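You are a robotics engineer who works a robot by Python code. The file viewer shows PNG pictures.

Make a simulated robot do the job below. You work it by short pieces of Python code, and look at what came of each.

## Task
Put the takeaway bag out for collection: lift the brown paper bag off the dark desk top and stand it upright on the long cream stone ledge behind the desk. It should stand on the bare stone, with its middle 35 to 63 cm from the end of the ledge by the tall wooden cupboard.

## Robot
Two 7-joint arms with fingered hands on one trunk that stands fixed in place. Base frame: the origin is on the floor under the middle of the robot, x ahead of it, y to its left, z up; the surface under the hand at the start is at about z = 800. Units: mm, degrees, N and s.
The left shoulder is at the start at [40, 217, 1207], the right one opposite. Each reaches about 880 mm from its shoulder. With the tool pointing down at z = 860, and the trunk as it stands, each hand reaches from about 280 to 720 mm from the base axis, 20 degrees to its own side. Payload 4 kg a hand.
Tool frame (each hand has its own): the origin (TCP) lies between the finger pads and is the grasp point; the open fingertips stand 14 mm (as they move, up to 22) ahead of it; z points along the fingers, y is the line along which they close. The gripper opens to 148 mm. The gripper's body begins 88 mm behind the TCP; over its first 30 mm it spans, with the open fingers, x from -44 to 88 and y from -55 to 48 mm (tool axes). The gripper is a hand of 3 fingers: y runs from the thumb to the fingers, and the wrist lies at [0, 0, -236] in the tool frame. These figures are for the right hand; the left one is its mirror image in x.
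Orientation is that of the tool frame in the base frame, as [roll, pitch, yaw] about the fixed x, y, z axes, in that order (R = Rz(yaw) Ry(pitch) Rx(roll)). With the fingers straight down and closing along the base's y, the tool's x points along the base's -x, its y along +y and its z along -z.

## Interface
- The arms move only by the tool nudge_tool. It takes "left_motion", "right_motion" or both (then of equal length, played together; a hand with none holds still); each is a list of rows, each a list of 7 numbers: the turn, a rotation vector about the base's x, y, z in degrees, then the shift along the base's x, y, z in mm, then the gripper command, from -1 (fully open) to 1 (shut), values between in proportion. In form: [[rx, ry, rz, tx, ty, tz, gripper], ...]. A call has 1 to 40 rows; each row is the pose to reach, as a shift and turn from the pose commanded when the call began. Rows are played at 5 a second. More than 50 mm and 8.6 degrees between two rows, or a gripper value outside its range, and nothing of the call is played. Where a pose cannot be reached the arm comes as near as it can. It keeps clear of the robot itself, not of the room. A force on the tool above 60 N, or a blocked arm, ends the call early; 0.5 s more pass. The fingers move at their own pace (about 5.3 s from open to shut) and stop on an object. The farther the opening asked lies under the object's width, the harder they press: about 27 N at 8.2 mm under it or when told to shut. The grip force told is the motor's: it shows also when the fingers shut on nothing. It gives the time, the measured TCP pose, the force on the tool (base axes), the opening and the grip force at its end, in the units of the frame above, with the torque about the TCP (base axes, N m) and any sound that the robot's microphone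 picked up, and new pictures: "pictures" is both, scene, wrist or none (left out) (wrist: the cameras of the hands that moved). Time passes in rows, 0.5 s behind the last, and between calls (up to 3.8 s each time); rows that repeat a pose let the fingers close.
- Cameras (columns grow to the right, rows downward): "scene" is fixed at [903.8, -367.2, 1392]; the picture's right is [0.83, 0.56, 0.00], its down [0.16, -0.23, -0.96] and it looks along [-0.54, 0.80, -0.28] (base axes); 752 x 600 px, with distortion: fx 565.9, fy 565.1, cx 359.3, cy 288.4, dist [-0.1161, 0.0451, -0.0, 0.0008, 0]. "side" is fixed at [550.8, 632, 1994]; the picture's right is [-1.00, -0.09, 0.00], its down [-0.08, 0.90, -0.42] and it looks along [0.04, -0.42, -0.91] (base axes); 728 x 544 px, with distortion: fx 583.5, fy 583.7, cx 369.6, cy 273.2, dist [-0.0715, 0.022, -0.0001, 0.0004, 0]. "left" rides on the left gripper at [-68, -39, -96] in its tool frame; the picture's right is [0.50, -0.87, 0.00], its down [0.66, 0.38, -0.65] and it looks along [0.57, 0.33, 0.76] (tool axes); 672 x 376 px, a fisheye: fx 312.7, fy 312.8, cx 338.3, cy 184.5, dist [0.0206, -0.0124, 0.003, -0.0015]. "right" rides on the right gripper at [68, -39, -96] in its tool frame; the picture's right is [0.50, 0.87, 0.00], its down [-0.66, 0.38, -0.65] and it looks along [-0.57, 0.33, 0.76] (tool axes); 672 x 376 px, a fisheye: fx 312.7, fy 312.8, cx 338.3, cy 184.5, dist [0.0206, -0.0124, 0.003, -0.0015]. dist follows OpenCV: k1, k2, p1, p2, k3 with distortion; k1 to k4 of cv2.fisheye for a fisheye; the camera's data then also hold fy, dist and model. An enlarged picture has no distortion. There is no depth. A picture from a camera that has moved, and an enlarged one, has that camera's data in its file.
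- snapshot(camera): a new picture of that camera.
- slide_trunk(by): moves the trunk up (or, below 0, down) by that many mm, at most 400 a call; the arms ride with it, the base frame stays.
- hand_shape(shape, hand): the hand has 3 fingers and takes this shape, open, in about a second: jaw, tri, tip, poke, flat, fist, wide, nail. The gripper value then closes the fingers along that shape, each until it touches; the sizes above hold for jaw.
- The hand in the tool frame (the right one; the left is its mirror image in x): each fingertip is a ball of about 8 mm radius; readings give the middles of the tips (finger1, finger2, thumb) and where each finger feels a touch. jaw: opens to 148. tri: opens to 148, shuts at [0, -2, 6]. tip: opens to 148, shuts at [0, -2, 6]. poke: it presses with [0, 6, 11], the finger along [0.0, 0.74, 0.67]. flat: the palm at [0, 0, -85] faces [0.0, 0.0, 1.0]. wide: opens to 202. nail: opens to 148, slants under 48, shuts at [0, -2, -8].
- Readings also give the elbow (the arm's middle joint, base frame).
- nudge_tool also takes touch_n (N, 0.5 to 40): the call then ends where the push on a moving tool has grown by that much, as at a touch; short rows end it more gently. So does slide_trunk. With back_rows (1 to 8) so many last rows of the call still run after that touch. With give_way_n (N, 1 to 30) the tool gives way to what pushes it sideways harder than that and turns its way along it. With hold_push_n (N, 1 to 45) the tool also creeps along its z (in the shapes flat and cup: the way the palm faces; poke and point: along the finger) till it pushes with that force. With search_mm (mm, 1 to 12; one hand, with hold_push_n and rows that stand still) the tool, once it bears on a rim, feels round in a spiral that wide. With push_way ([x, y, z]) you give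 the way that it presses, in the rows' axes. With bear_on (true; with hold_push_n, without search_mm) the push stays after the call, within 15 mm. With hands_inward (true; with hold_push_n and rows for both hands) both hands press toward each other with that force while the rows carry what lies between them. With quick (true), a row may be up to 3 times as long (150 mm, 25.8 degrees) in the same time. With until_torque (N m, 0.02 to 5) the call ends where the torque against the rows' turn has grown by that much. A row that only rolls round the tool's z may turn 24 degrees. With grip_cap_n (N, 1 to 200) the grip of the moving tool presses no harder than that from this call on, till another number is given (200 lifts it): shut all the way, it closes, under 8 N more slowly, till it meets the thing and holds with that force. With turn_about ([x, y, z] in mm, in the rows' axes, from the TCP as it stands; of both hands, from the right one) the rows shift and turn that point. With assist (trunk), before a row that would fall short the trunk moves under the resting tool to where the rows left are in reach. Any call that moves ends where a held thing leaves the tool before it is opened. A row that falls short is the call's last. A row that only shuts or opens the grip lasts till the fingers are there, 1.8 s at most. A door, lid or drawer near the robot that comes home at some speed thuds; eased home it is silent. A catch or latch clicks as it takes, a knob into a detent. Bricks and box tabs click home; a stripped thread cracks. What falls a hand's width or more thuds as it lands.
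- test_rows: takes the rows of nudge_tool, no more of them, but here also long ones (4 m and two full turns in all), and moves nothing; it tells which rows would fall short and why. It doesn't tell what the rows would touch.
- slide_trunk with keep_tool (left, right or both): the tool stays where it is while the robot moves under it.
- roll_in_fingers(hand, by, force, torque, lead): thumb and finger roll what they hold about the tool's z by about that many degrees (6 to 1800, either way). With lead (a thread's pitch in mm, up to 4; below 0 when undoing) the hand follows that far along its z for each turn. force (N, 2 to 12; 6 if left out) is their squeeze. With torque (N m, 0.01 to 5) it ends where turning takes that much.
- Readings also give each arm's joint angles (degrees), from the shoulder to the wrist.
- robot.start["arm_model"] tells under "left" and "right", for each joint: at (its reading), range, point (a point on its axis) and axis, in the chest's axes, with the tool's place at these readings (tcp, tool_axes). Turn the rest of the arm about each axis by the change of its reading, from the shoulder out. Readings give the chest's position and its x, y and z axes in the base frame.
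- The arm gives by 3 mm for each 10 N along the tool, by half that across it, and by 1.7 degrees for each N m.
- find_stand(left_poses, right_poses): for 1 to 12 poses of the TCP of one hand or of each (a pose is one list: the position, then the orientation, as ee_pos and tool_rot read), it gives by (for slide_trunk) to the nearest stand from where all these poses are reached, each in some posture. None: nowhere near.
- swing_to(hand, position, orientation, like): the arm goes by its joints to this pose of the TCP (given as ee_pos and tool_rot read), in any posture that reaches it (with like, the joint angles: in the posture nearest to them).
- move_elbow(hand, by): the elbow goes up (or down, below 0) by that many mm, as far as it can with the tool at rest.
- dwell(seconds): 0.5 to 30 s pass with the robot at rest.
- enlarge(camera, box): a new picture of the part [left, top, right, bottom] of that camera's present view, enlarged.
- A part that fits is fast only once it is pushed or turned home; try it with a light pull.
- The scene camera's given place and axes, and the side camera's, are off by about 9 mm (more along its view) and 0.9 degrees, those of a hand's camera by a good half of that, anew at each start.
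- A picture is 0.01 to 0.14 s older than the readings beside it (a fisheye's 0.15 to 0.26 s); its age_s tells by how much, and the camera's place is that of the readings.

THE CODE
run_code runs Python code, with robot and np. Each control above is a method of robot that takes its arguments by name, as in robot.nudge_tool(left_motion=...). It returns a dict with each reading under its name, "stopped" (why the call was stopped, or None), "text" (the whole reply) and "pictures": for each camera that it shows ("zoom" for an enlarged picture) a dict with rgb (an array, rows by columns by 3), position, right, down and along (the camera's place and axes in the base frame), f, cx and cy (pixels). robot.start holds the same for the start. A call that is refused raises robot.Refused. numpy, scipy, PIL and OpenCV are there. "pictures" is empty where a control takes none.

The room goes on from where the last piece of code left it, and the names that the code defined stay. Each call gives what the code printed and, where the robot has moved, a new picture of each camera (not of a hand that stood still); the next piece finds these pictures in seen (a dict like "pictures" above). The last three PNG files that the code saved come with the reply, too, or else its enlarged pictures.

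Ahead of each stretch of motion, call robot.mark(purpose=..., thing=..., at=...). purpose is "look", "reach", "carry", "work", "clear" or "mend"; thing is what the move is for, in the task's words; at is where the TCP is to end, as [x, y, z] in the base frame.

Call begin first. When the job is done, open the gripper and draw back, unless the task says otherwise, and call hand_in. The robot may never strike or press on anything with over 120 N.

Request:
begin()

```text
The code runs in /workdir/runs/start0.
clock: 0.0
left_ee_pos: [307.9, 456.2, 1371.8]
left_tool_rot: [-180.0, -0.1, -179.9]
left_force: [0.2, 0.6, 0.2]
left_torque: [0.0, 0.0, 0.0]
left_finger_gap: 147.9
left_gripper_force: 0.0
left_shape: jaw
left_fingertips: [[-70.9, 41.0, 6.7], [71.1, 41.0, 6.2], [0.0, -81.7, 6.3]]
left_joint angles: [139.2, -6.6, 77.4, 79.3, -80.6, -144.8, 59.5]
left_elbow: [276.8, 204.1, 1491.2]
right_ee_pos: [379.9, 55.2, 1405.0]
right_tool_rot: [180.0, -0.2, -179.9]
right_force: [-0.2, -1.0, -1.1]
right_torque: [-0.03, 0.05, 0.0]
right_finger_gap: 147.8
right_gripper_force: 0.0
right_shape: jaw
right_fingertips: [[70.3, 40.6, 5.3], [-71.8, 41.6, 6.6], [-0.1, -82.1, 6.4]]
right_joint angles: [146.2, -5.6, -99.1, 48.2, -101.4, 153.8, 86.9]
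right_elbow: [245.7, -151.3, 1504.6]
trunk travel left (down, up): [-378.0, 128.0]
chest position: [4.1, 1.2, 1206.2]
chest axes: [[1.0, 0.0, -0.0037], [0.0, 1.0, -0.0013], [0.0037, 0.0013, 1.0]]
at 0 s; pictures: scene, right, left, side
```

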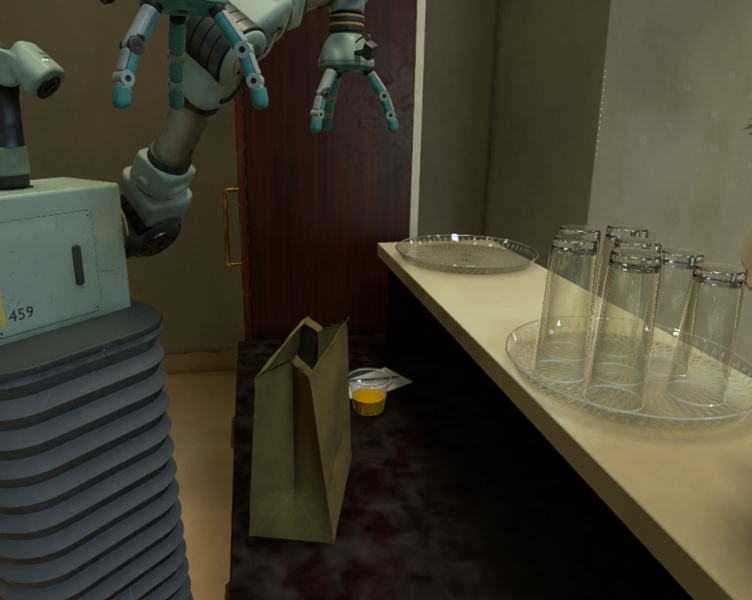

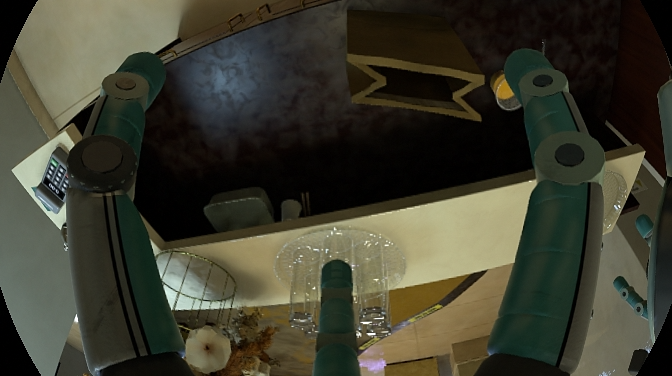

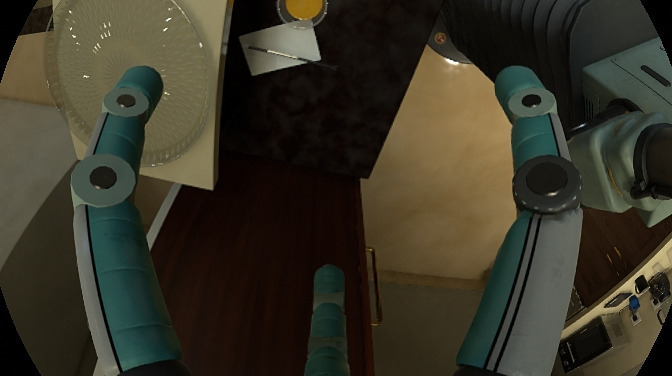

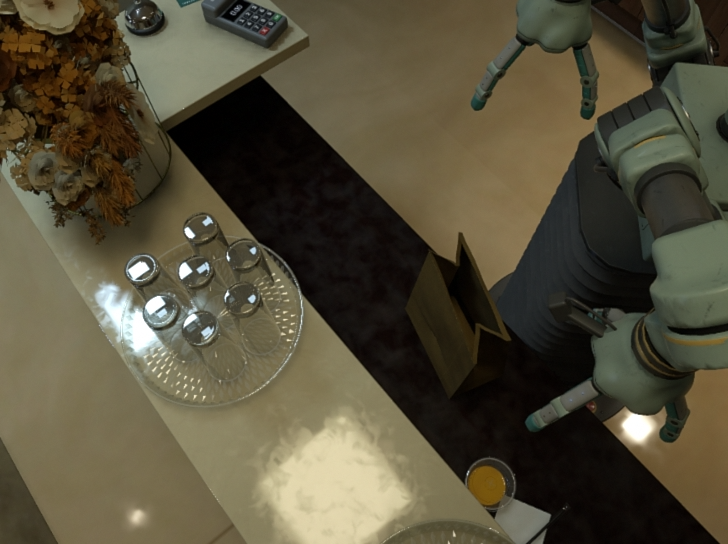

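```python
import cv2, numpy as np
from PIL import Image
S=robot.start
print(S.keys())
for k,p in S['pictures'].items():
    print(k,{a:(b if a!='rgb' else b.shape) for a,b in p.items()})
print(S['arm_model'])
def save(p,name,scale=1,gamma=1.0):
    a=p['rgb'] if isinstance(p,dict) else p
    a=(255*(a/255.)**gamma).astype(np.uint8)
    im=Image.fromarray(a)
    if scale!=1: im=im.resize((int(im.width*scale),int(im.height*scale)),Image.LANCZOS)
    im.save(name)
z1=robot.enlarge(camera='scene',box=[200,290,440,560])['pictures']['zoom']
z2=robot.enlarge(camera='side',box=[370,215,560,415])['pictures']['zoom']
z3=robot.enlarge(camera='right',box=[320,0,530,140])['pictures']['zoom']
for z in (z1,z2,z3): print({a:(b if a!='rgb' else b.shape) for a,b in z.items()})
save(z1,'z1.png',1,.7);save(z2,'z2.png',1,.6);save(z3,'z3.png',1,.7)
```

```text
dict_keys(['stopped', 'text', 'clock', 'left_ee_pos', 'left_tool_rot', 'left_force', 'left_torque', 'left_finger_gap', 'left_gripper_force', 'left_shape', 'left_fingertips', 'left_joint angles', 'left_elbow', 'right_ee_pos', 'right_tool_rot', 'right_force', 'right_torque', 'right_finger_gap', 'right_gripper_force', 'right_shape', 'right_fingertips', 'right_joint angles', 'right_elbow', 'trunk travel left (down, up)', 'chest position', 'chest axes', 'pictures', 'arm_model'])
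scene {'position': array([ 903.8, -367.2, 1392. ]), 'right': array([0.829 , 0.5592, 0.    ]), 'down': array([ 0.1563, -0.2317, -0.9601]), 'along': array([-0.5369,  0.796 , -0.2795]), 'f': 565.9, 'cx': 359.3, 'cy': 288.4, 'fy': 565.1, 'dist': array([-0.1161,  0.0451, -0.    ,  0.0008,  0.    ]), 'model': 'radial', 'age_s': 0.029, 'rgb': (600, 752, 3)}
right {'position': array([ 312.2,   14.8, 1501. ]), 'right': array([-0.4999,  0.8661,  0.0036]), 'down': array([0.6575, 0.3768, 0.6524]), 'along': array([ 0.5637,  0.3285, -0.7579]), 'f': 312.7, 'cx': 338.3, 'cy': 184.5, 'fy': 312.8, 'dist': array([ 0.0206, -0.0124,  0.003 , -0.0015]), 'model': 'fisheye', 'age_s': 0.198, 'rgb': (376, 672, 3)}
left {'position': array([ 376.8,  415. , 1467.7]), 'right': array([-0.4988, -0.8667,  0.004 ]), 'down': array([-0.6545,  0.3798,  0.6538]), 'along': array([-0.5682,  0.3235, -0.7567]), 'f': 312.7, 'cx': 338.3, 'cy': 184.5, 'fy': 312.8, 'dist': array([ 0.0206, -0.0124,  0.003 , -0.0015]), 'model': 'fisheye', 'age_s': 0.203, 'rgb': (376, 672, 3)}
side {'position': array([ 550.8,  632. , 1994. ]), 'right': array([-0.9958, -0.0916,  0.    ]), 'down': array([-0.0831,  0.9038, -0.4198]), 'along': array([ 0.0385, -0.418 , -0.9076]), 'f': 583.5, 'cx': 369.6, 'cy': 273.2, 'fy': 583.7, 'dist': array([-0.0715,  0.022 , -0.0001,  0.0004,  0.    ]), 'model': 'radial', 'age_s': 0.033, 'rgb': (544, 728, 3)}
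{'left': {'at': [139.21, -6.58, 77.38, 79.26, -80.64, -144.8, 59.47], 'range': [[-66.0, 170.0], [-23.0, 147.0], [-147.0, 147.0], [2.0, 144.0], [-164.0, 164.0], [-164.0, 164.0], [-172.0, 172.0]], 'point': [[35.6, 144.9, 1.1], [35.6, 215.0, 1.2], [106.4, 202.4, 83.9], [268.8, 202.0, 283.6], [291.0, 275.9, 337.0], [296.4, 451.6, 405.9], [296.7, 451.8, 350.9]], 'axis': [[0.0, -1.0, -0.0013], [-0.7595, -0.0008, 0.6506], [-0.6463, 0.1155, -0.7543], [-0.7574, -0.2179, 0.6156], [-0.0288, -0.9306, -0.3648], [0.4364, -0.7474, 0.5011], [-0.0058, -0.0022, 1.0]], 'slides': [False, False, False, False, False, False, False], 'tcp': [297.8, 452.2, 170.2], 'tool_axes': [[-1.0, 0.0008, -0.0058], [0.0008, 1.0, 0.0022], [0.0058, 0.0022, -1.0]]}, 'right': {'at': [146.16, -5.64, -99.12, 48.24, -101.39, 153.78, 86.86], 'range': [[-66.0, 170.0], [-23.0, 147.0], [-147.0, 147.0], [2.0, 144.0], [-164.0, 164.0], [-164.0, 164.0], [-172.0, 172.0]], 'point': [[35.6, -148.0, 0.8], [35.6, -218.1, 0.7], [96.0, -207.5, 91.5], [239.2, -153.1, 298.3], [287.8, -99.6, 358.2], [368.2, 51.1, 438.9], [368.4, 51.3, 383.9]], 'axis': [[0.0, -1.0, -0.0013], [0.8327, 0.0007, -0.5538], [0.5511, 0.0972, 0.8288], [-0.8308, 0.1571, 0.534], [0.4254, 0.7979, 0.4272], [0.0501, 0.8663, -0.497], [0.0045, 0.0034, -1.0]], 'slides': [False, False, False, False, False, False, False], 'tcp': [369.2, 51.9, 203.3], 'tool_axes': [[-1.0, 0.0005, -0.0045], [0.0005, 1.0, 0.0034], [0.0045, 0.0034, -1.0]]}}
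{'position': array([ 903.8, -367.2, 1392. ]), 'right': array([0.829 , 0.5592, 0.    ]), 'down': array([ 0.1563, -0.2317, -0.9601]), 'along': array([-0.5369,  0.796 , -0.2795]), 'f': 1211.1, 'cx': 463.8, 'cy': -3.5, 'age_s': 0.029, 'rgb': (599, 752, 3)}
{'position': array([ 550.8,  632. , 1994. ]), 'right': array([-0.9958, -0.0916,  0.    ]), 'down': array([-0.0831,  0.9038, -0.4198]), 'along': array([ 0.0385, -0.418 , -0.9076]), 'f': 1567.6, 'cx': 104.7, 'cy': 157.4, 'age_s': 0.033, 'rgb': (543, 728, 3)}
{'position': array([ 312.2,   14.8, 1501. ]), 'right': array([-0.4999,  0.8661,  0.0036]), 'down': array([0.6575, 0.3768, 0.6524]), 'along': array([ 0.5637,  0.3285, -0.7579]), 'f': 768.2, 'cx': 50.7, 'cy': 689.8, 'age_s': 0.198, 'rgb': (672, 672, 3)}
at 0 s; pictures: z1.png, z2.png, z3.png
```

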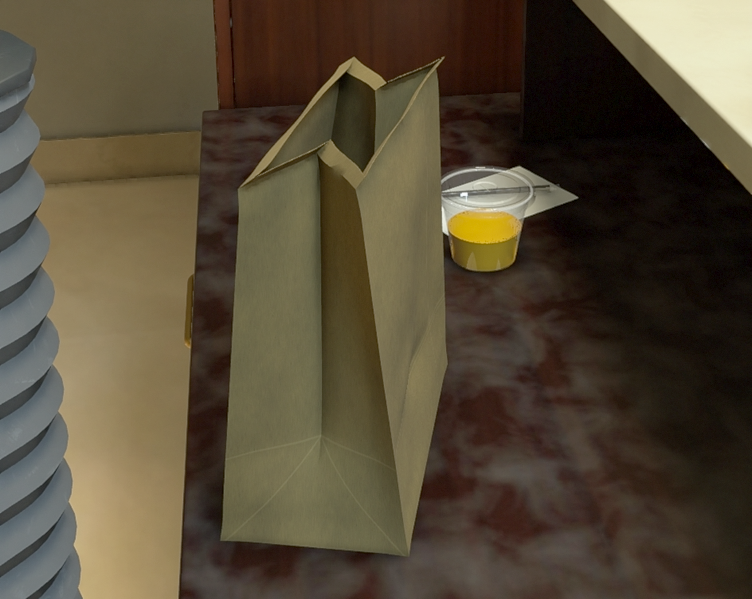

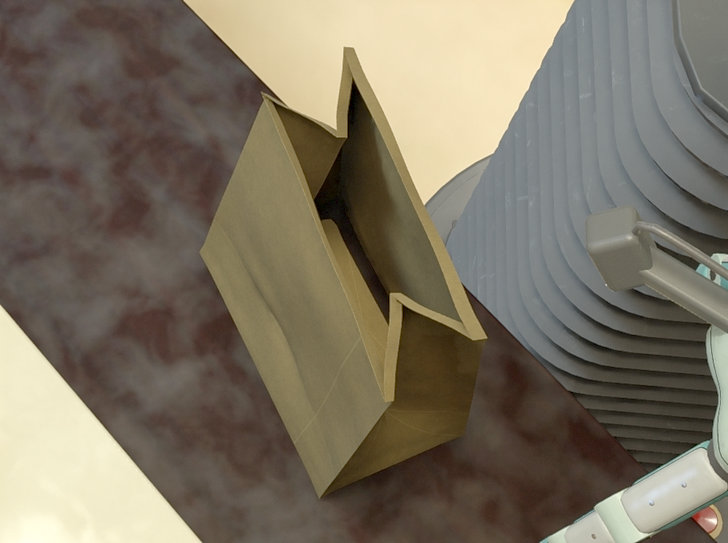

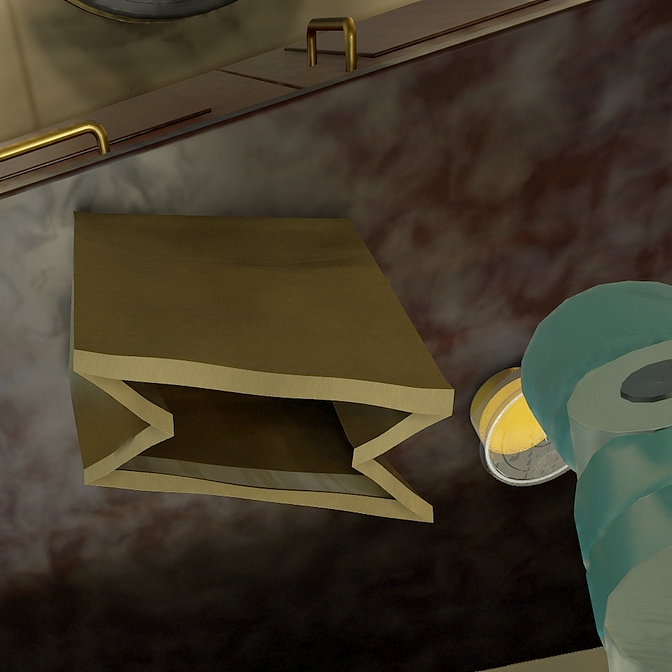

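```python
np.set_printoptions(precision=1,suppress=True)
def ray(p,uv):
    K=np.array([[p['f'],0,p['cx']],[0,p.get('fy',p['f']),p['cy']],[0,0,1.]])
    pt=np.array([[uv]],float)
    if p.get('model')=='fisheye': n=cv2.fisheye.undistortPoints(pt,K,np.array(p['dist'],float))[0,0]
    elif 'dist' in p: n=cv2.undistortPoints(pt,K,np.array(p['dist'],float))[0,0]
    else: n=np.array([(uv[0]-p['cx'])/p['f'],(uv[1]-p['cy'])/p['f']])
    d=n[0]*np.array(p['right'])+n[1]*np.array(p['down'])+np.array(p['along'])
    return np.array(p['position'],float),d/np.linalg.norm(d)
def tri(*obs):
    A=np.zeros((3,3));b=np.zeros(3);rs=[ray(*o) for o in obs]
    for o,d in rs:
        M=np.eye(3)-np.outer(d,d);A+=M;b+=M@o
    x=np.linalg.solve(A,b)
    return x,[round(float(np.linalg.norm(np.cross(x-o,d))),1) for o,d in rs]
def onz(p,uv,z):
    o,d=ray(p,uv);return o+d*(z-o[2])/d[2]
def proj(p,X):
    X=np.atleast_2d(np.array(X,float))-p['position']
    c=np.stack([X@p['right'],X@p['down'],X@p['along']],1)
    K=np.array([[p['f'],0,p['cx']],[0,p.get('fy',p['f']),p['cy']],[0,0,1.]])
    if p.get('model')=='fisheye': return cv2.fisheye.projectPoints(c[None],np.zeros(3),np.zeros(3),K,np.array(p['dist'],float))[0][0]
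    return cv2.projectPoints(c,np.zeros(3),np.zeros(3),K,np.array(p.get('dist',np.zeros(5)),float))[0][:,0]
P=S['pictures']
bag={}
for n,o in dict(A=[(z1,(239,188)),(z2,(348,47)),(z3,(74,351))],B=[(z1,(358,188)),(z2,(262,94)),(z3,(84,485))],C=[(z1,(354,57)),(z2,(487,338)),(z3,(453,390))],D=[(z1,(444,57)),(z2,(388,402)),(z3,(433,522))],
  A0=[(z1,(221,541)),(z3,(75,211))],B0=[(z1,(408,556)),(z2,(200,251))],D0=[(z1,(447,365)),(z2,(320,498))],C0=[(z2,(465,436)),(z3,(352,219))],
  G1=[(z1,(328,142)),(z2,(342,137)),(z3,(174,425))],G2=[(z1,(382,86)),(z2,(396,295)),(z3,(353,458))]).items():
    x,r=tri(*o);bag[n]=x;print(n,x,r)
z4=robot.enlarge(camera='scene',box=[350,190,600,390])['pictures']['zoom']
z5=robot.enlarge(camera='side',box=[100,200,560,544])['pictures']['zoom']
z6=robot.enlarge(camera='left',box=[30,0,330,230])['pictures']['zoom']
save(z4,'z1.png',1,.8);save(z5,'z2.png',1,.8);save(z6,'z3.png',1,.8)
```

```text
A [ 425.7  102.4 1072.7] [9.1, 12.1, 12.3]
B [ 484.5  144.9 1073.6] [7.6, 9.2, 8.5]
C [ 340.4  302.6 1076.3] [16.2, 7.7, 19.7]
D [ 399.6  349.6 1077.1] [11.2, 7.8, 13.2]
A0 [396.   90.1 824.2] [6.0, 6.0]
B0 [510.7 162.  817. ] [6.8, 6.8]
D0 [408.4 353.4 819. ] [6.3, 6.3]
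C0 [293.3 287.7 776.7] [3.3, 3.3]
G1 [ 430.9  173.5 1077.3] [10.6, 9.5, 14.0]
G2 [ 394.4  278.3 1074.2] [11.4, 9.2, 13.9]
at 0 s; pictures: z1.png, z2.png, z3.png
```

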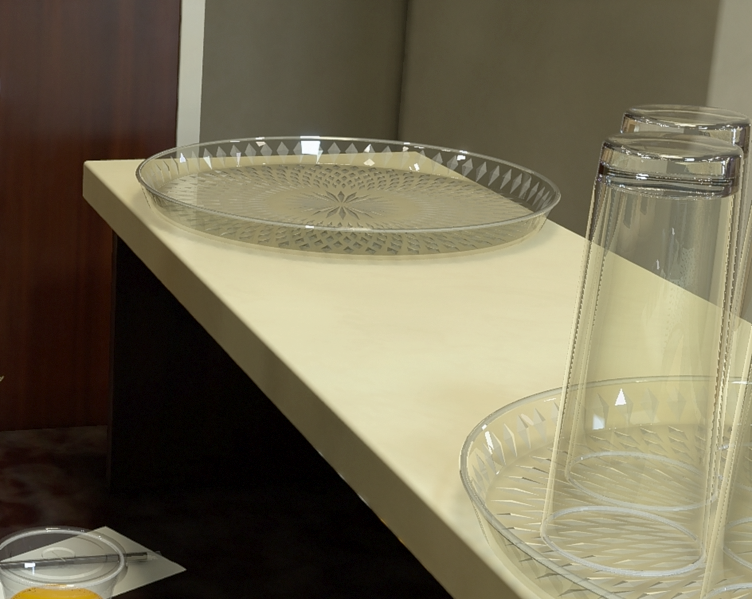

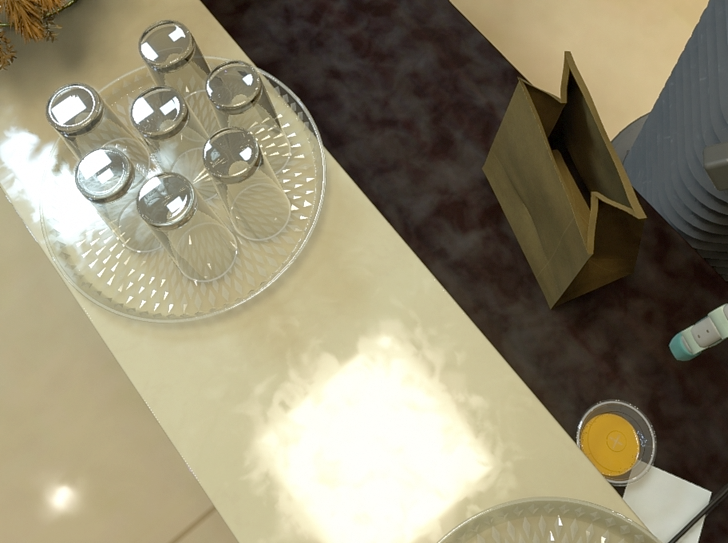

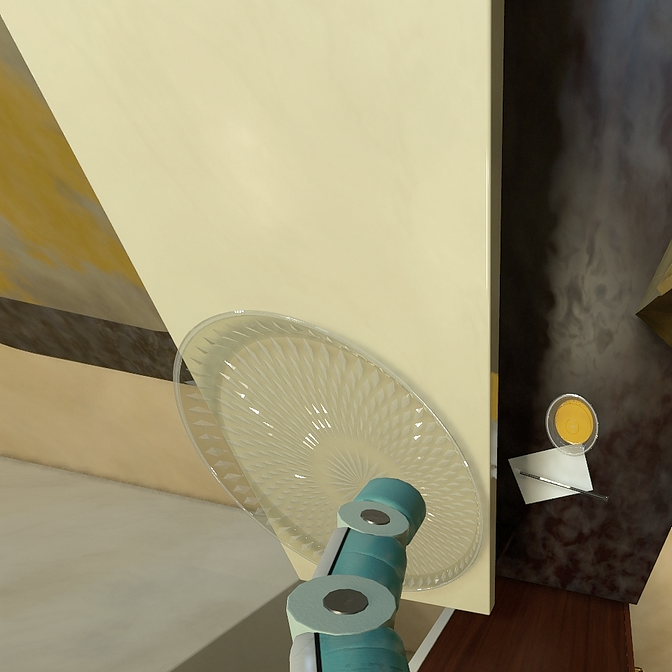

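```python
from scipy.spatial.transform import Rotation as Rot
def Rm(rpy): return Rot.from_euler('xyz',rpy,degrees=True).as_matrix()
tips={}
for h in ('left','right'):
    tips[h]=np.array(S[h+'_ee_pos'])+np.array(S[h+'_fingertips'])@Rm(S[h+'_tool_rot']).T
    print(h,tips[h])
z7=robot.enlarge(camera='scene',box=[95,0,415,200])['pictures']['zoom']
z8=robot.enlarge(camera='side',box=[450,10,630,145])['pictures']['zoom']
z9=robot.enlarge(camera='side',box=[450,340,728,544])['pictures']['zoom']
for z in (z7,z8,z9):
    print(proj(z,tips['left']),proj(z,tips['right']))
save(z7,'z1.png',1,.7);save(z8,'z2.png',1,.7);save(z9,'z3.png',1,.7)
```

```text
left [[ 378.7  497.3 1365. ]
 [ 236.7  497.1 1365.7]
 [ 308.   374.5 1365.5]]
right [[ 309.5   95.7 1399.9]
 [ 451.6   96.9 1398.1]
 [ 380.1  -26.9 1398.6]]
[[686.  406.9]
 [539.7 403.3]
 [514.3 408.5]] [[191.  355. ]
 [384.1 357.1]
 [ 61.7 354.5]]
[[ 359.  1602.5]
 [ 881.1 1649.1]
 [ 584.8 1208.8]] [[555.7 397.3]
 [131.1 373.6]
 [333.4 119.6]]
[[230.4 204.7]
 [570.4 235. ]
 [377.4 -51.7]] [[ 358.5 -580.2]
 [  82.  -595.6]
 [ 213.7 -761.1]]
at 0 s; pictures: z1.png, z2.png, z3.png
```

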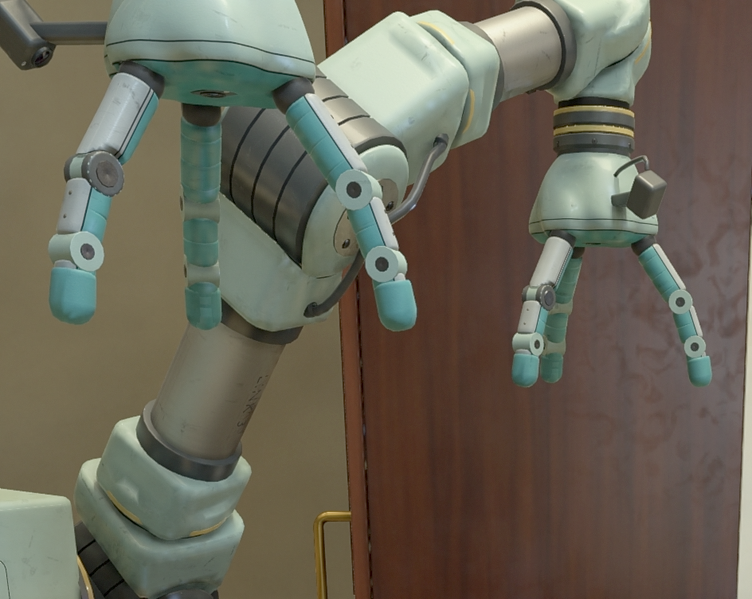

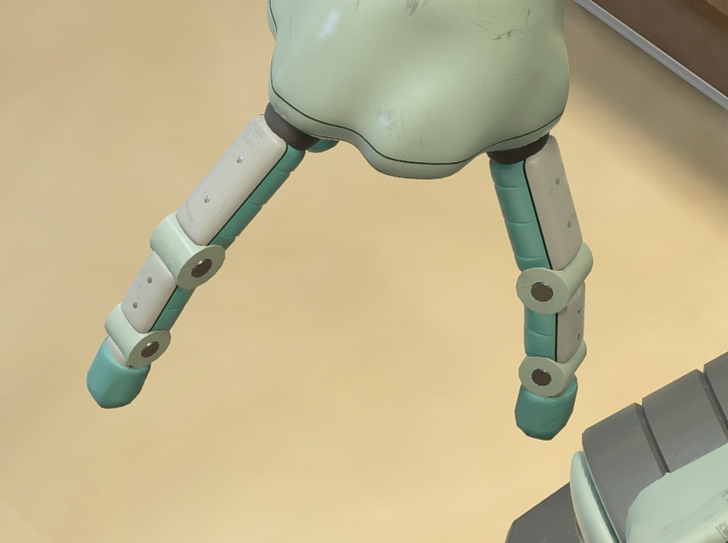

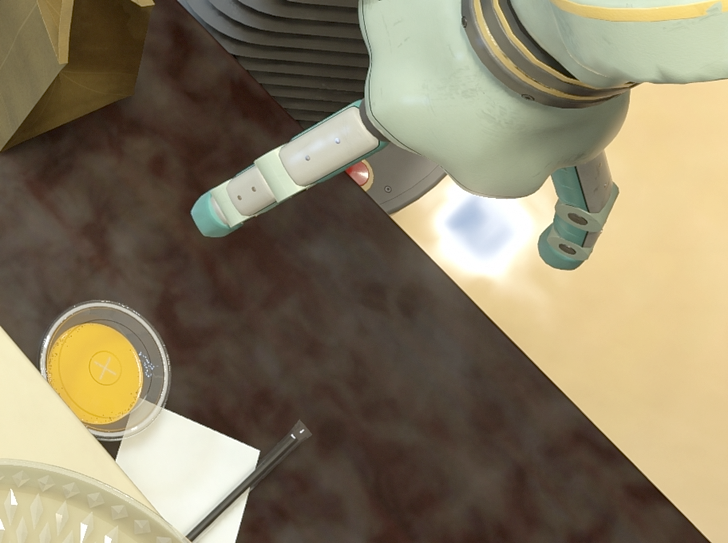

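```python
from scipy.optimize import least_squares
cams=['scene','side','right','left']
camof={id(z1):'scene',id(z4):'scene',id(z7):'scene',id(z2):'side',id(z5):'side',id(z8):'side',id(z9):'side',id(z3):'right',id(z6):'left'}
for k in cams: camof[id(P[k])]=k
known=[(tips['right'][2],z7,(73,308)),(tips['right'][0],z7,(203,316)),(tips['right'][1],z7,(398,315)),(tips['left'][0],z7,(700,377)),(tips['left'][1],z7,(551,374)),(tips['left'][2],z7,(525,377)),
(tips['right'][0],z8,(543,418)),(tips['right'][1],z8,(113,388)),(tips['left'][0],z9,(212,217)),(tips['left'][1],z9,(560,250))]
feat=dict(A=[(z1,(239,188)),(z2,(348,47)),(z3,(74,351))],B=[(z1,(358,188)),(z2,(262,94)),(z3,(84,485))],C=[(z1,(354,57)),(z2,(487,338)),(z3,(453,390))],D=[(z1,(444,57)),(z2,(388,402)),(z3,(433,522))],
  A0=[(z1,(221,541)),(z3,(75,211))],B0=[(z1,(408,556)),(z2,(200,251))],D0=[(z1,(447,365)),(z2,(320,498)),(z6,(636,314))],C0=[(z2,(465,436)),(z3,(352,219))],
  G1=[(z1,(328,142)),(z2,(342,137)),(z3,(174,425))],G2=[(z1,(382,86)),(z2,(396,295)),(z3,(353,458))],
  L0=[(z4,(84,161)),(z6,(490,614)),(P['right'],(645,151))],N1=[(z1,(579,198)),(z6,(508,459))],N2=[(z1,(521,166)),(z6,(526,504))],N3=[(z9,(259,451)),(z6,(592,491))],
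  pen=[(z9,(304,429)),(z6,(607,499))],desk=[(z1,(203,111)),(z6,(637,604))])
names=list(feat)
def adj(p,c):
    R=Rot.from_rotvec(np.radians(c[:3])).as_matrix();q=dict(p)
    for k in('right','down','along'): q[k]=R@p[k]
    q['position']=p['position']+c[3:];return q
def res(x):
    C=dict(zip(cams,x[:24].reshape(4,6)));X=x[24:].reshape(-1,3);r=[]
    for k in cams:
        s=1 if k in('scene','side') else .55
        r+=list(C[k][:3]/(0.7*s))+list(C[k][3:]/(7*s))
    def e(Xi,p,uv,sig):
        q=adj(p,C[camof[id(p)]]);d=np.linalg.norm(Xi-q['position'])
        return list((proj(q,Xi)[0]-uv)*d/p['f']/sig)
    for Xi,p,uv in known: r+=e(Xi,p,uv,2.0)
    for n,Xi in zip(names,X):
        for p,uv in feat[n]: r+=e(Xi,p,uv,3.0)
    zs=np.array([X[names.index(n)][2] for n in('A0','B0','C0','D0','N1','N2','N3','desk')]); r+=list((zs-zs.mean())/2.)
    return np.array(r)
x0=np.r_[np.zeros(24),np.concatenate([tri(*feat[n])[0] for n in names])]
sol=least_squares(res,x0,loss='soft_l1')
CC=dict(zip(cams,sol.x[:24].reshape(4,6)));F=dict(zip(names,sol.x[24:].reshape(-1,3)))
for k in cams: print(k,np.round(CC[k],2).tolist())
for n in names: print(n,F[n])
print(np.round(sol.fun,1))
def fx(p,c=None): return adj(p,CC[c or camof[id(p)]])
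```

```text
scene [-0.31, -0.84, 0.39, -2.42, -1.42, -9.49]
side [-0.25, 0.23, 0.07, -3.2, -3.21, -0.85]
right [0.14, -0.06, -0.21, 1.89, 2.53, 1.53]
left [-0.1, 0.19, 0.35, -1.31, -1.29, 0.78]
A [ 424.9   97.4 1062.6]
B [ 484.2  139.9 1064.7]
C [ 337.   297.3 1066. ]
D [ 398.   345.3 1068.4]
A0 [398.2  91.3 801. ]
B0 [508.5 150.5 801.2]
D0 [404.  342.1 800.6]
C0 [294.2 284.7 801. ]
G1 [ 430.1  168.8 1067.9]
G2 [ 393.   274.1 1064.9]
L0 [ 183.6  763.9 1089.8]
N1 [344.4 672.9 801. ]
N2 [251.5 703.5 801.1]
N3 [200.4 551.4 801.2]
pen [167.1 531.8 802.9]
desk [-156.3  610.6  801. ]
[-0.4 -1.2  0.6 -0.3 -0.2 -1.4 -0.4  0.3  0.1 -0.5 -0.5 -0.1  0.4 -0.2
 -0.5  0.5  0.7  0.4 -0.3  0.5  0.9 -0.3 -0.3  0.2  0.1  0.1 -0.1 -0.3
 -0.1  0.4 -0.4  0.2  0.2 -0.3  0.5 -0.1 -0.6 -0.5  0.4  0.3  1.2  0.3
 -0.5 -0.1  0.2  0.2  0.8  0.  -0.2  0.4  1.  -0.5 -0.1 -0.  -0.2 -1.4
 -3.   0.9 -0.2 -0.1  0.6  1.5  0.1 -0.2 -0.3  0.   0.  -0.3  0.2 -0.1
 -0.1 -0.1  0.1  0.1  0.1  0.1 -0.1 -0.2  0.  -0.4 -0.3  0.  -0.1 -0.
  0.1 -0.1 -0.6  0.2  0.   0.1  0.1  0.6 -0.1  0.1 -0.1 -0.1  0.1  0.1
 -0.   0.   0.1  0.3 -0.3  0.1  0.2 -0.1  0.1  0.  -0.2  0.1 -0.1 -0.
  0.2  0.5  0.3 -0.5 -0.2  0.   0.1  0.2  0.3  0.1  0.3  0.2 -0.   0.1
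  0.  -0.2 -0.   0.   0.1  0. ]
at 0 s; pictures: none, as the robot has not moved
```

```python
ZL=1090
for nm,p,uvs in [('side front',z5,[(201,0),(330,156),(575,440),(660,540)]),('side back',z5,[(0,192),(145,400),(243,543)]),('left front',z6,[(490,0),(489,300),(490,614)]),('left back',z6,[(0,12),(170,335),(298,577)]),('left end',z6,[(405,600),(490,614)]),('scene front',z4,[(84,161),(300,385),(500,595)]),('scene back',z4,[(415,152),(585,238),(740,318)])]:
    print(nm,[onz(fx(p),uv,ZL)[:2] for uv in uvs])
def ortho(p,z,x0=50,x1=1100,y0=-100,y1=1050,s=0.8):
    xs=np.arange(x1,x0,-1/s);ys=np.arange(y1,y0,-1/s)
    Y,X=np.meshgrid(ys,xs)
    uv=proj(p,np.stack([X.ravel(),Y.ravel(),np.full(X.size,z)],1)).reshape(X.shape+(2,)).astype(np.float32)
    im=cv2.remap(p['rgb'],uv[...,0],uv[...,1],cv2.INTER_LINEAR)
    f=lambda q:(int((y1-q[1])*s),int((x1-q[0])*s))
    for g in range(-100,1101,100):
        cv2.line(im,f((g,y0)),f((g,y1)),(0,120,255),1);cv2.line(im,f((x0,g)),f((x1,g)),(0,120,255),1)
        cv2.putText(im,'x%d'%g,f((g,y1)),0,.4,(255,0,0));cv2.putText(im,'y%d'%g,f((x1-15,g)),0,.4,(255,0,0))
    return im,f
save(ortho(fx(P['side']),ZL+20)[0],'z1.png');save(ortho(fx(z6),ZL+20)[0],'z2.png');save(ortho(fx(P['scene']),ZL+20)[0],'z3.png')
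```

```text
side front [array([863.1,  85.5]), array([684.1, 268.3]), array([411.9, 535.3]), array([332.8, 614.2])]
side back [array([1028.2,  342.6]), array([826.6, 537.5]), array([710. , 651.8])]
left front [array([557.1, 391.9]), array([465.1, 484.8]), array([184.5, 763.2])]
left back [array([703.5, 658.9]), array([597.9, 765.3]), array([394.3, 969.1])]
left end [array([280. , 864.9]), array([184.5, 763.2])]
scene front [array([184.1, 763.4]), array([564.9, 374.8]), array([729.3, 205.7])]
scene back [array([391.7, 963.3]), array([596.1, 761.6]), array([725.3, 631.6])]
at 0 s; pictures: z1.png, z2.png, z3.png
```

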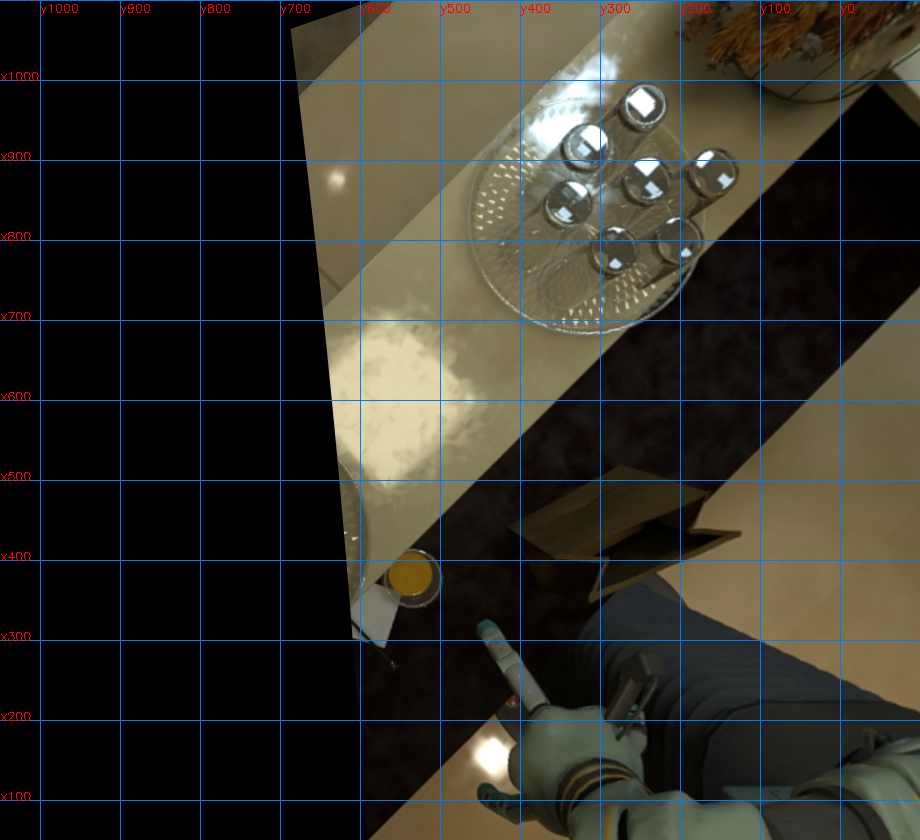

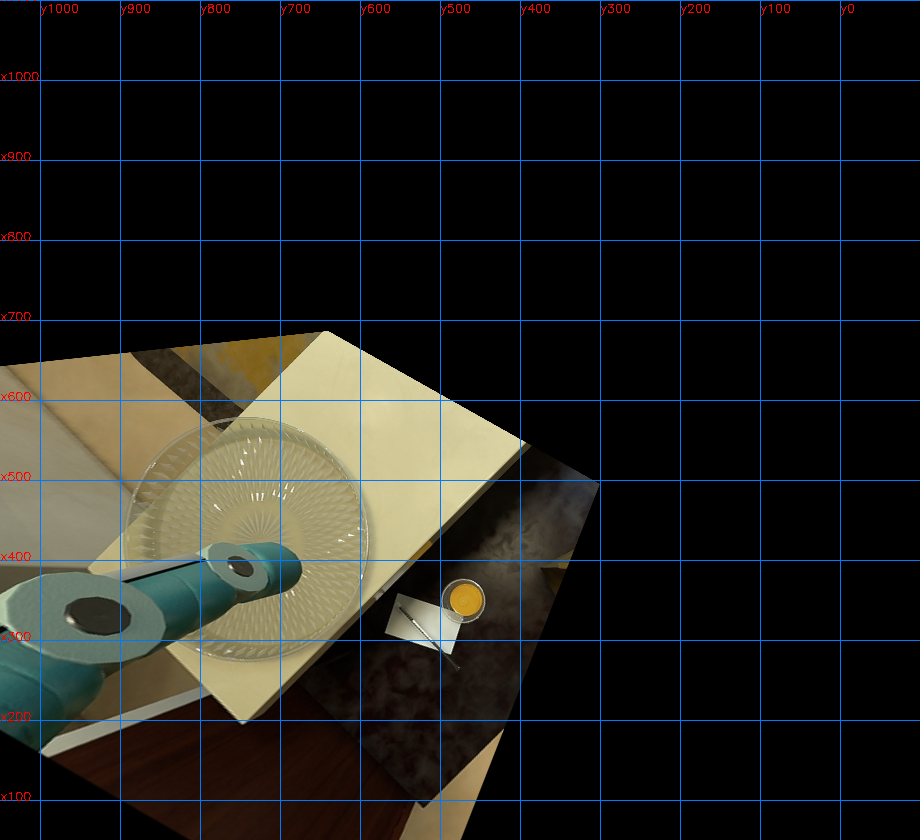

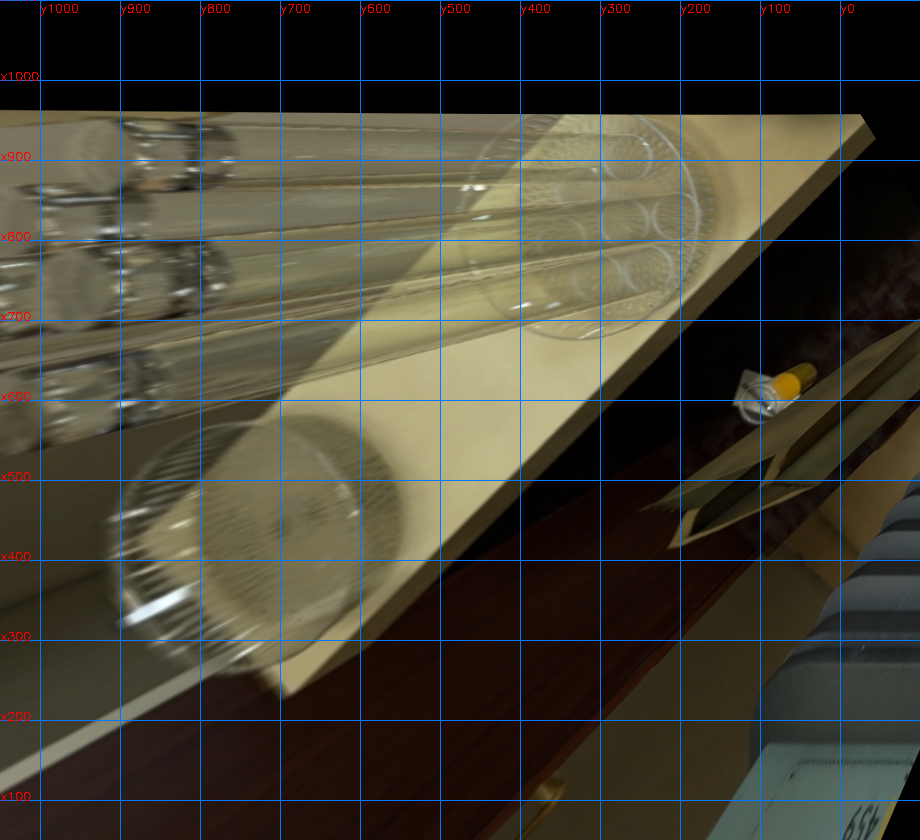

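```python
za=robot.enlarge(camera='side',box=[420,225,520,370])['pictures']['zoom']
zb=robot.enlarge(camera='right',box=[340,45,495,130])['pictures']['zoom']
zc=robot.enlarge(camera='scene',box=[245,305,365,405])['pictures']['zoom']
save(za,'z1.png',1.4,.6);save(zb,'z2.png',1.4,.5);save(zc,'z3.png',1.2,.7)
```

```text
at 0 s; pictures: z1.png, z2.png, z3.png
```

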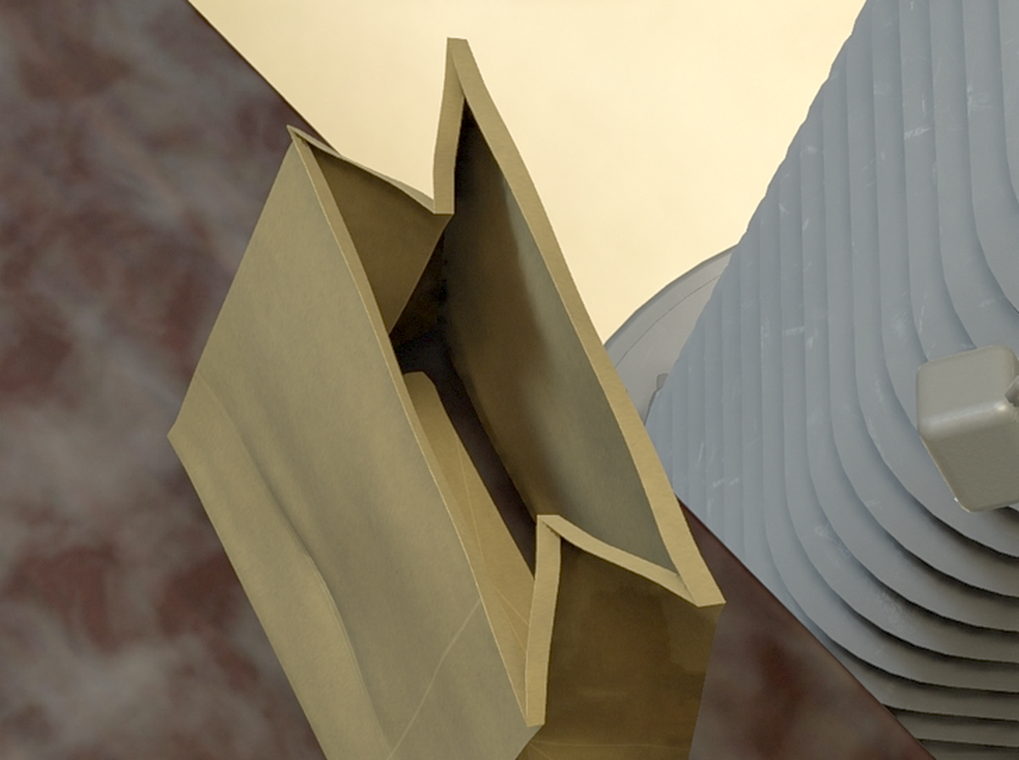

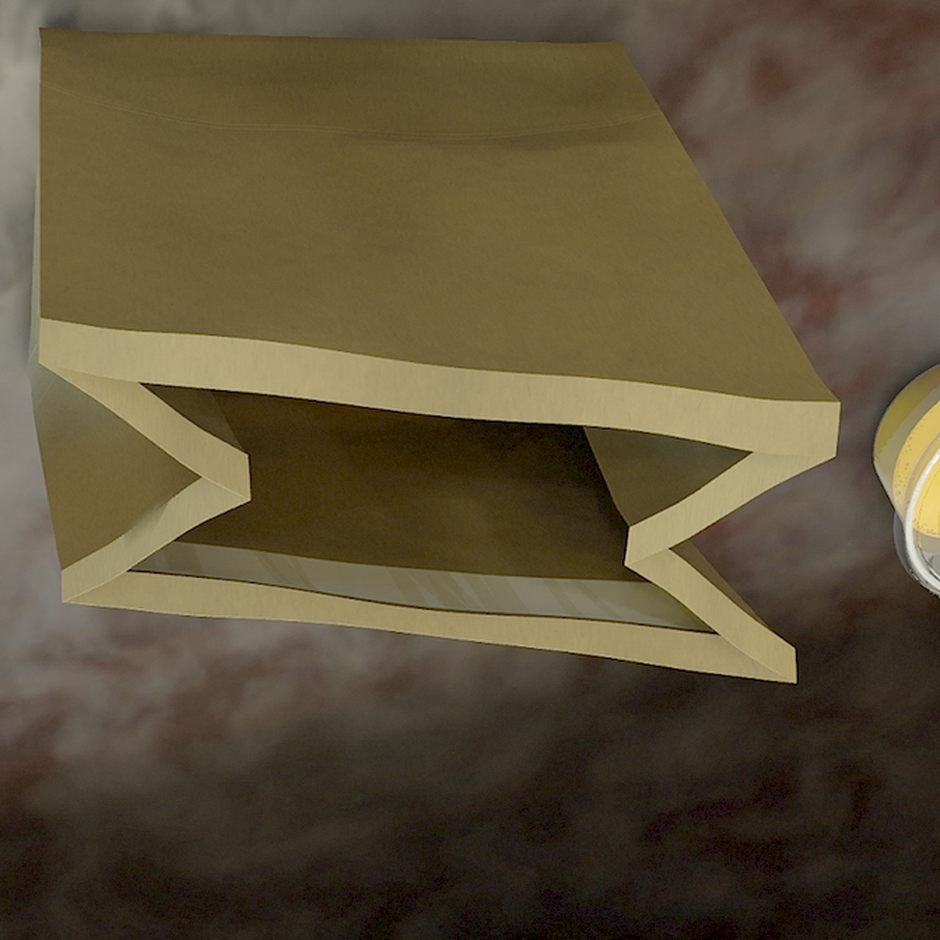

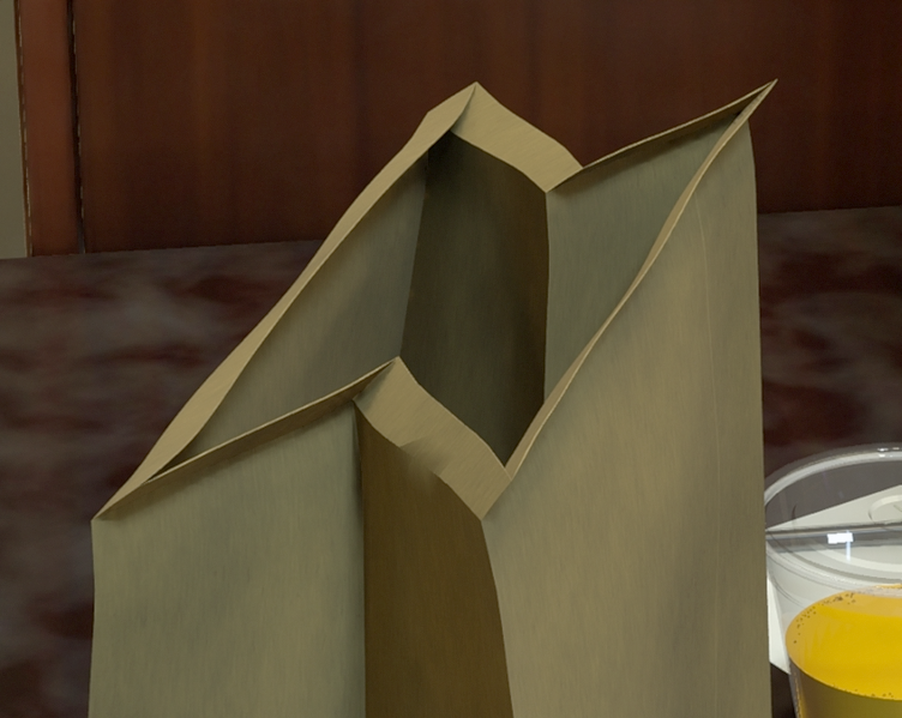

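```python
bc=np.mean([F[k] for k in('A0','B0','C0','D0')],0)
e=(F['C0']+F['D0']-F['A0']-F['B0']);e[2]=0;e/=np.linalg.norm(e);n=np.array([e[1],-e[0],0]);Z=np.array([0,0,1.])
print(bc,np.degrees(np.arctan2(n[1],n[0])))
B=lambda X:np.array([(X-bc)@e,(X-bc)@n,X[2]])
q=fx(zb,'right')
print('near fold',[B(onz(q,np.array(uv)/1.4,1062))[:2] for uv in[(41,318),(150,335),(270,342),(400,362),(500,372),(620,381),(720,396),(838,402)]])
print('far lip',[B(onz(q,np.array(uv)/1.4,1069))[:2] for uv in[(63,602),(200,615),(350,628),(500,646),(650,668),(796,683)]])
q=fx(za,'side')
print('near fold',[B(onz(q,np.array(uv)/1.4,1062))[:2] for uv in[(466,40),(497,130),(540,220),(603,345),(647,425),(680,510),(724,602)]])
print('far lip',[B(onz(q,np.array(uv)/1.4,1069))[:2] for uv in[(288,126),(335,235),(385,345),(430,470),(480,595),(527,725)]])
# finger profile
q=fx(z7);tc=np.array(S['right_ee_pos']);rd=tips['right'][1]-tc;rd[2]=0;rd/=np.linalg.norm(rd);nn=np.array([rd[1],-rd[0],0])
for nm,uv,off in[('base',(293,97),0),('mid',(354,189),11),('dist',(382,264),11),('tip',(398,315),0),('in tip',(383,320),0),('in',(374,287),0),('in',(360,245),0),('in',(346,212),0),('out tip',(416,315),0)]:
    o,d=ray(q,uv);X=o+d*(((tc-o)@nn+off)/(d@nn));print(nm,round((X-tc)@rd,1),round(tc[2]-X[2],1))
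L0=F['L0'].copy();u=np.array([.7071,-.7071,0]);v=np.array([.7071,.7071,0])
def rpy(R): return Rot.from_matrix(R).as_euler('xyz',degrees=True)
def toolR(yang,tilt):
    y=np.array([np.cos(np.radians(yang)),np.sin(np.radians(yang)),0]);ee=np.cross(Z,y)
    z=-Z*np.cos(np.radians(tilt))-ee*np.sin(np.radians(tilt));return np.stack([np.cross(y,z),y,z],1)
for tilt in(8,12):
  for vv in(130,146):
    Rg=toolR(25.5,tilt);pg=bc+20*e+27*n;pg[2]=1040
    Rt=Rot.from_euler('z',106.6,degrees=True).as_matrix()
    c=L0+475*u+vv*v;pp=c+Rt@(pg-bc);Rp=Rt@Rg
    r=robot.find_stand(left_poses=[list(pp)+list(rpy(Rp)),list(pp+20*Z)+list(rpy(Rp))])
    print(tilt,vv,pg,pp,np.linalg.norm(pp-236*Rp[:,2]-[40,217,1335]),r['text'])
print(robot.find_stand(left_poses=[list(pg)+list(rpy(Rg))])['text'])
```

```text
[401.2 217.2 801. ] 28.43303682013443
near fold [array([-115.8,  -38. ]), array([-87.1, -34.4]), array([-55.4, -33.3]), array([-20.2, -29. ]), array([  7., -27.]), array([ 39.6, -25.3]), array([ 67.7, -22. ]), array([100.1, -21.1])]
far lip [array([-106.4,   37.8]), array([-66.5,  41. ]), array([-22.3,  44.1]), array([22.8, 48.9]), array([69. , 55.1]), array([114.2,  59.1])]
near fold [array([-115.9,  -37.1]), array([-80. , -30.9]), array([-43.6, -28.6]), array([  5.8, -26.5]), array([ 36.9, -26.3]), array([ 67.4, -22. ]), array([100.6, -19.9])]
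far lip [array([-106.6,   37. ]), array([-63.1,  40.3]), array([-20.3,  42.7]), array([25.1, 48.8]), array([69.5, 53.3]), array([113.3,  59.2])]
base 38.6 -88.2
mid 67.9 -48.1
dist 79.4 -15.9
tip 83.3 6.2
in tip 75.9 8.5
in 72.3 -6.3
in 66.5 -25.0
in 60.6 -39.4
out tip 92.0 6.2
8 130 [ 415.4  247.6 1040. ] [ 578.2  524.9 1328.8] 630.4715370667521 by: None
8 146 [ 415.4  247.6 1040. ] [ 589.5  536.2 1328.8] 644.8605180413399 by: None
12 130 [ 415.4  247.6 1040. ] [ 578.2  524.9 1328.8] 614.716692292609 by: None
12 146 [ 415.4  247.6 1040. ] [ 589.5  536.2 1328.8] 629.0539693866822 by: None
by: 0.0
at 0 s; pictures: scene, side
```

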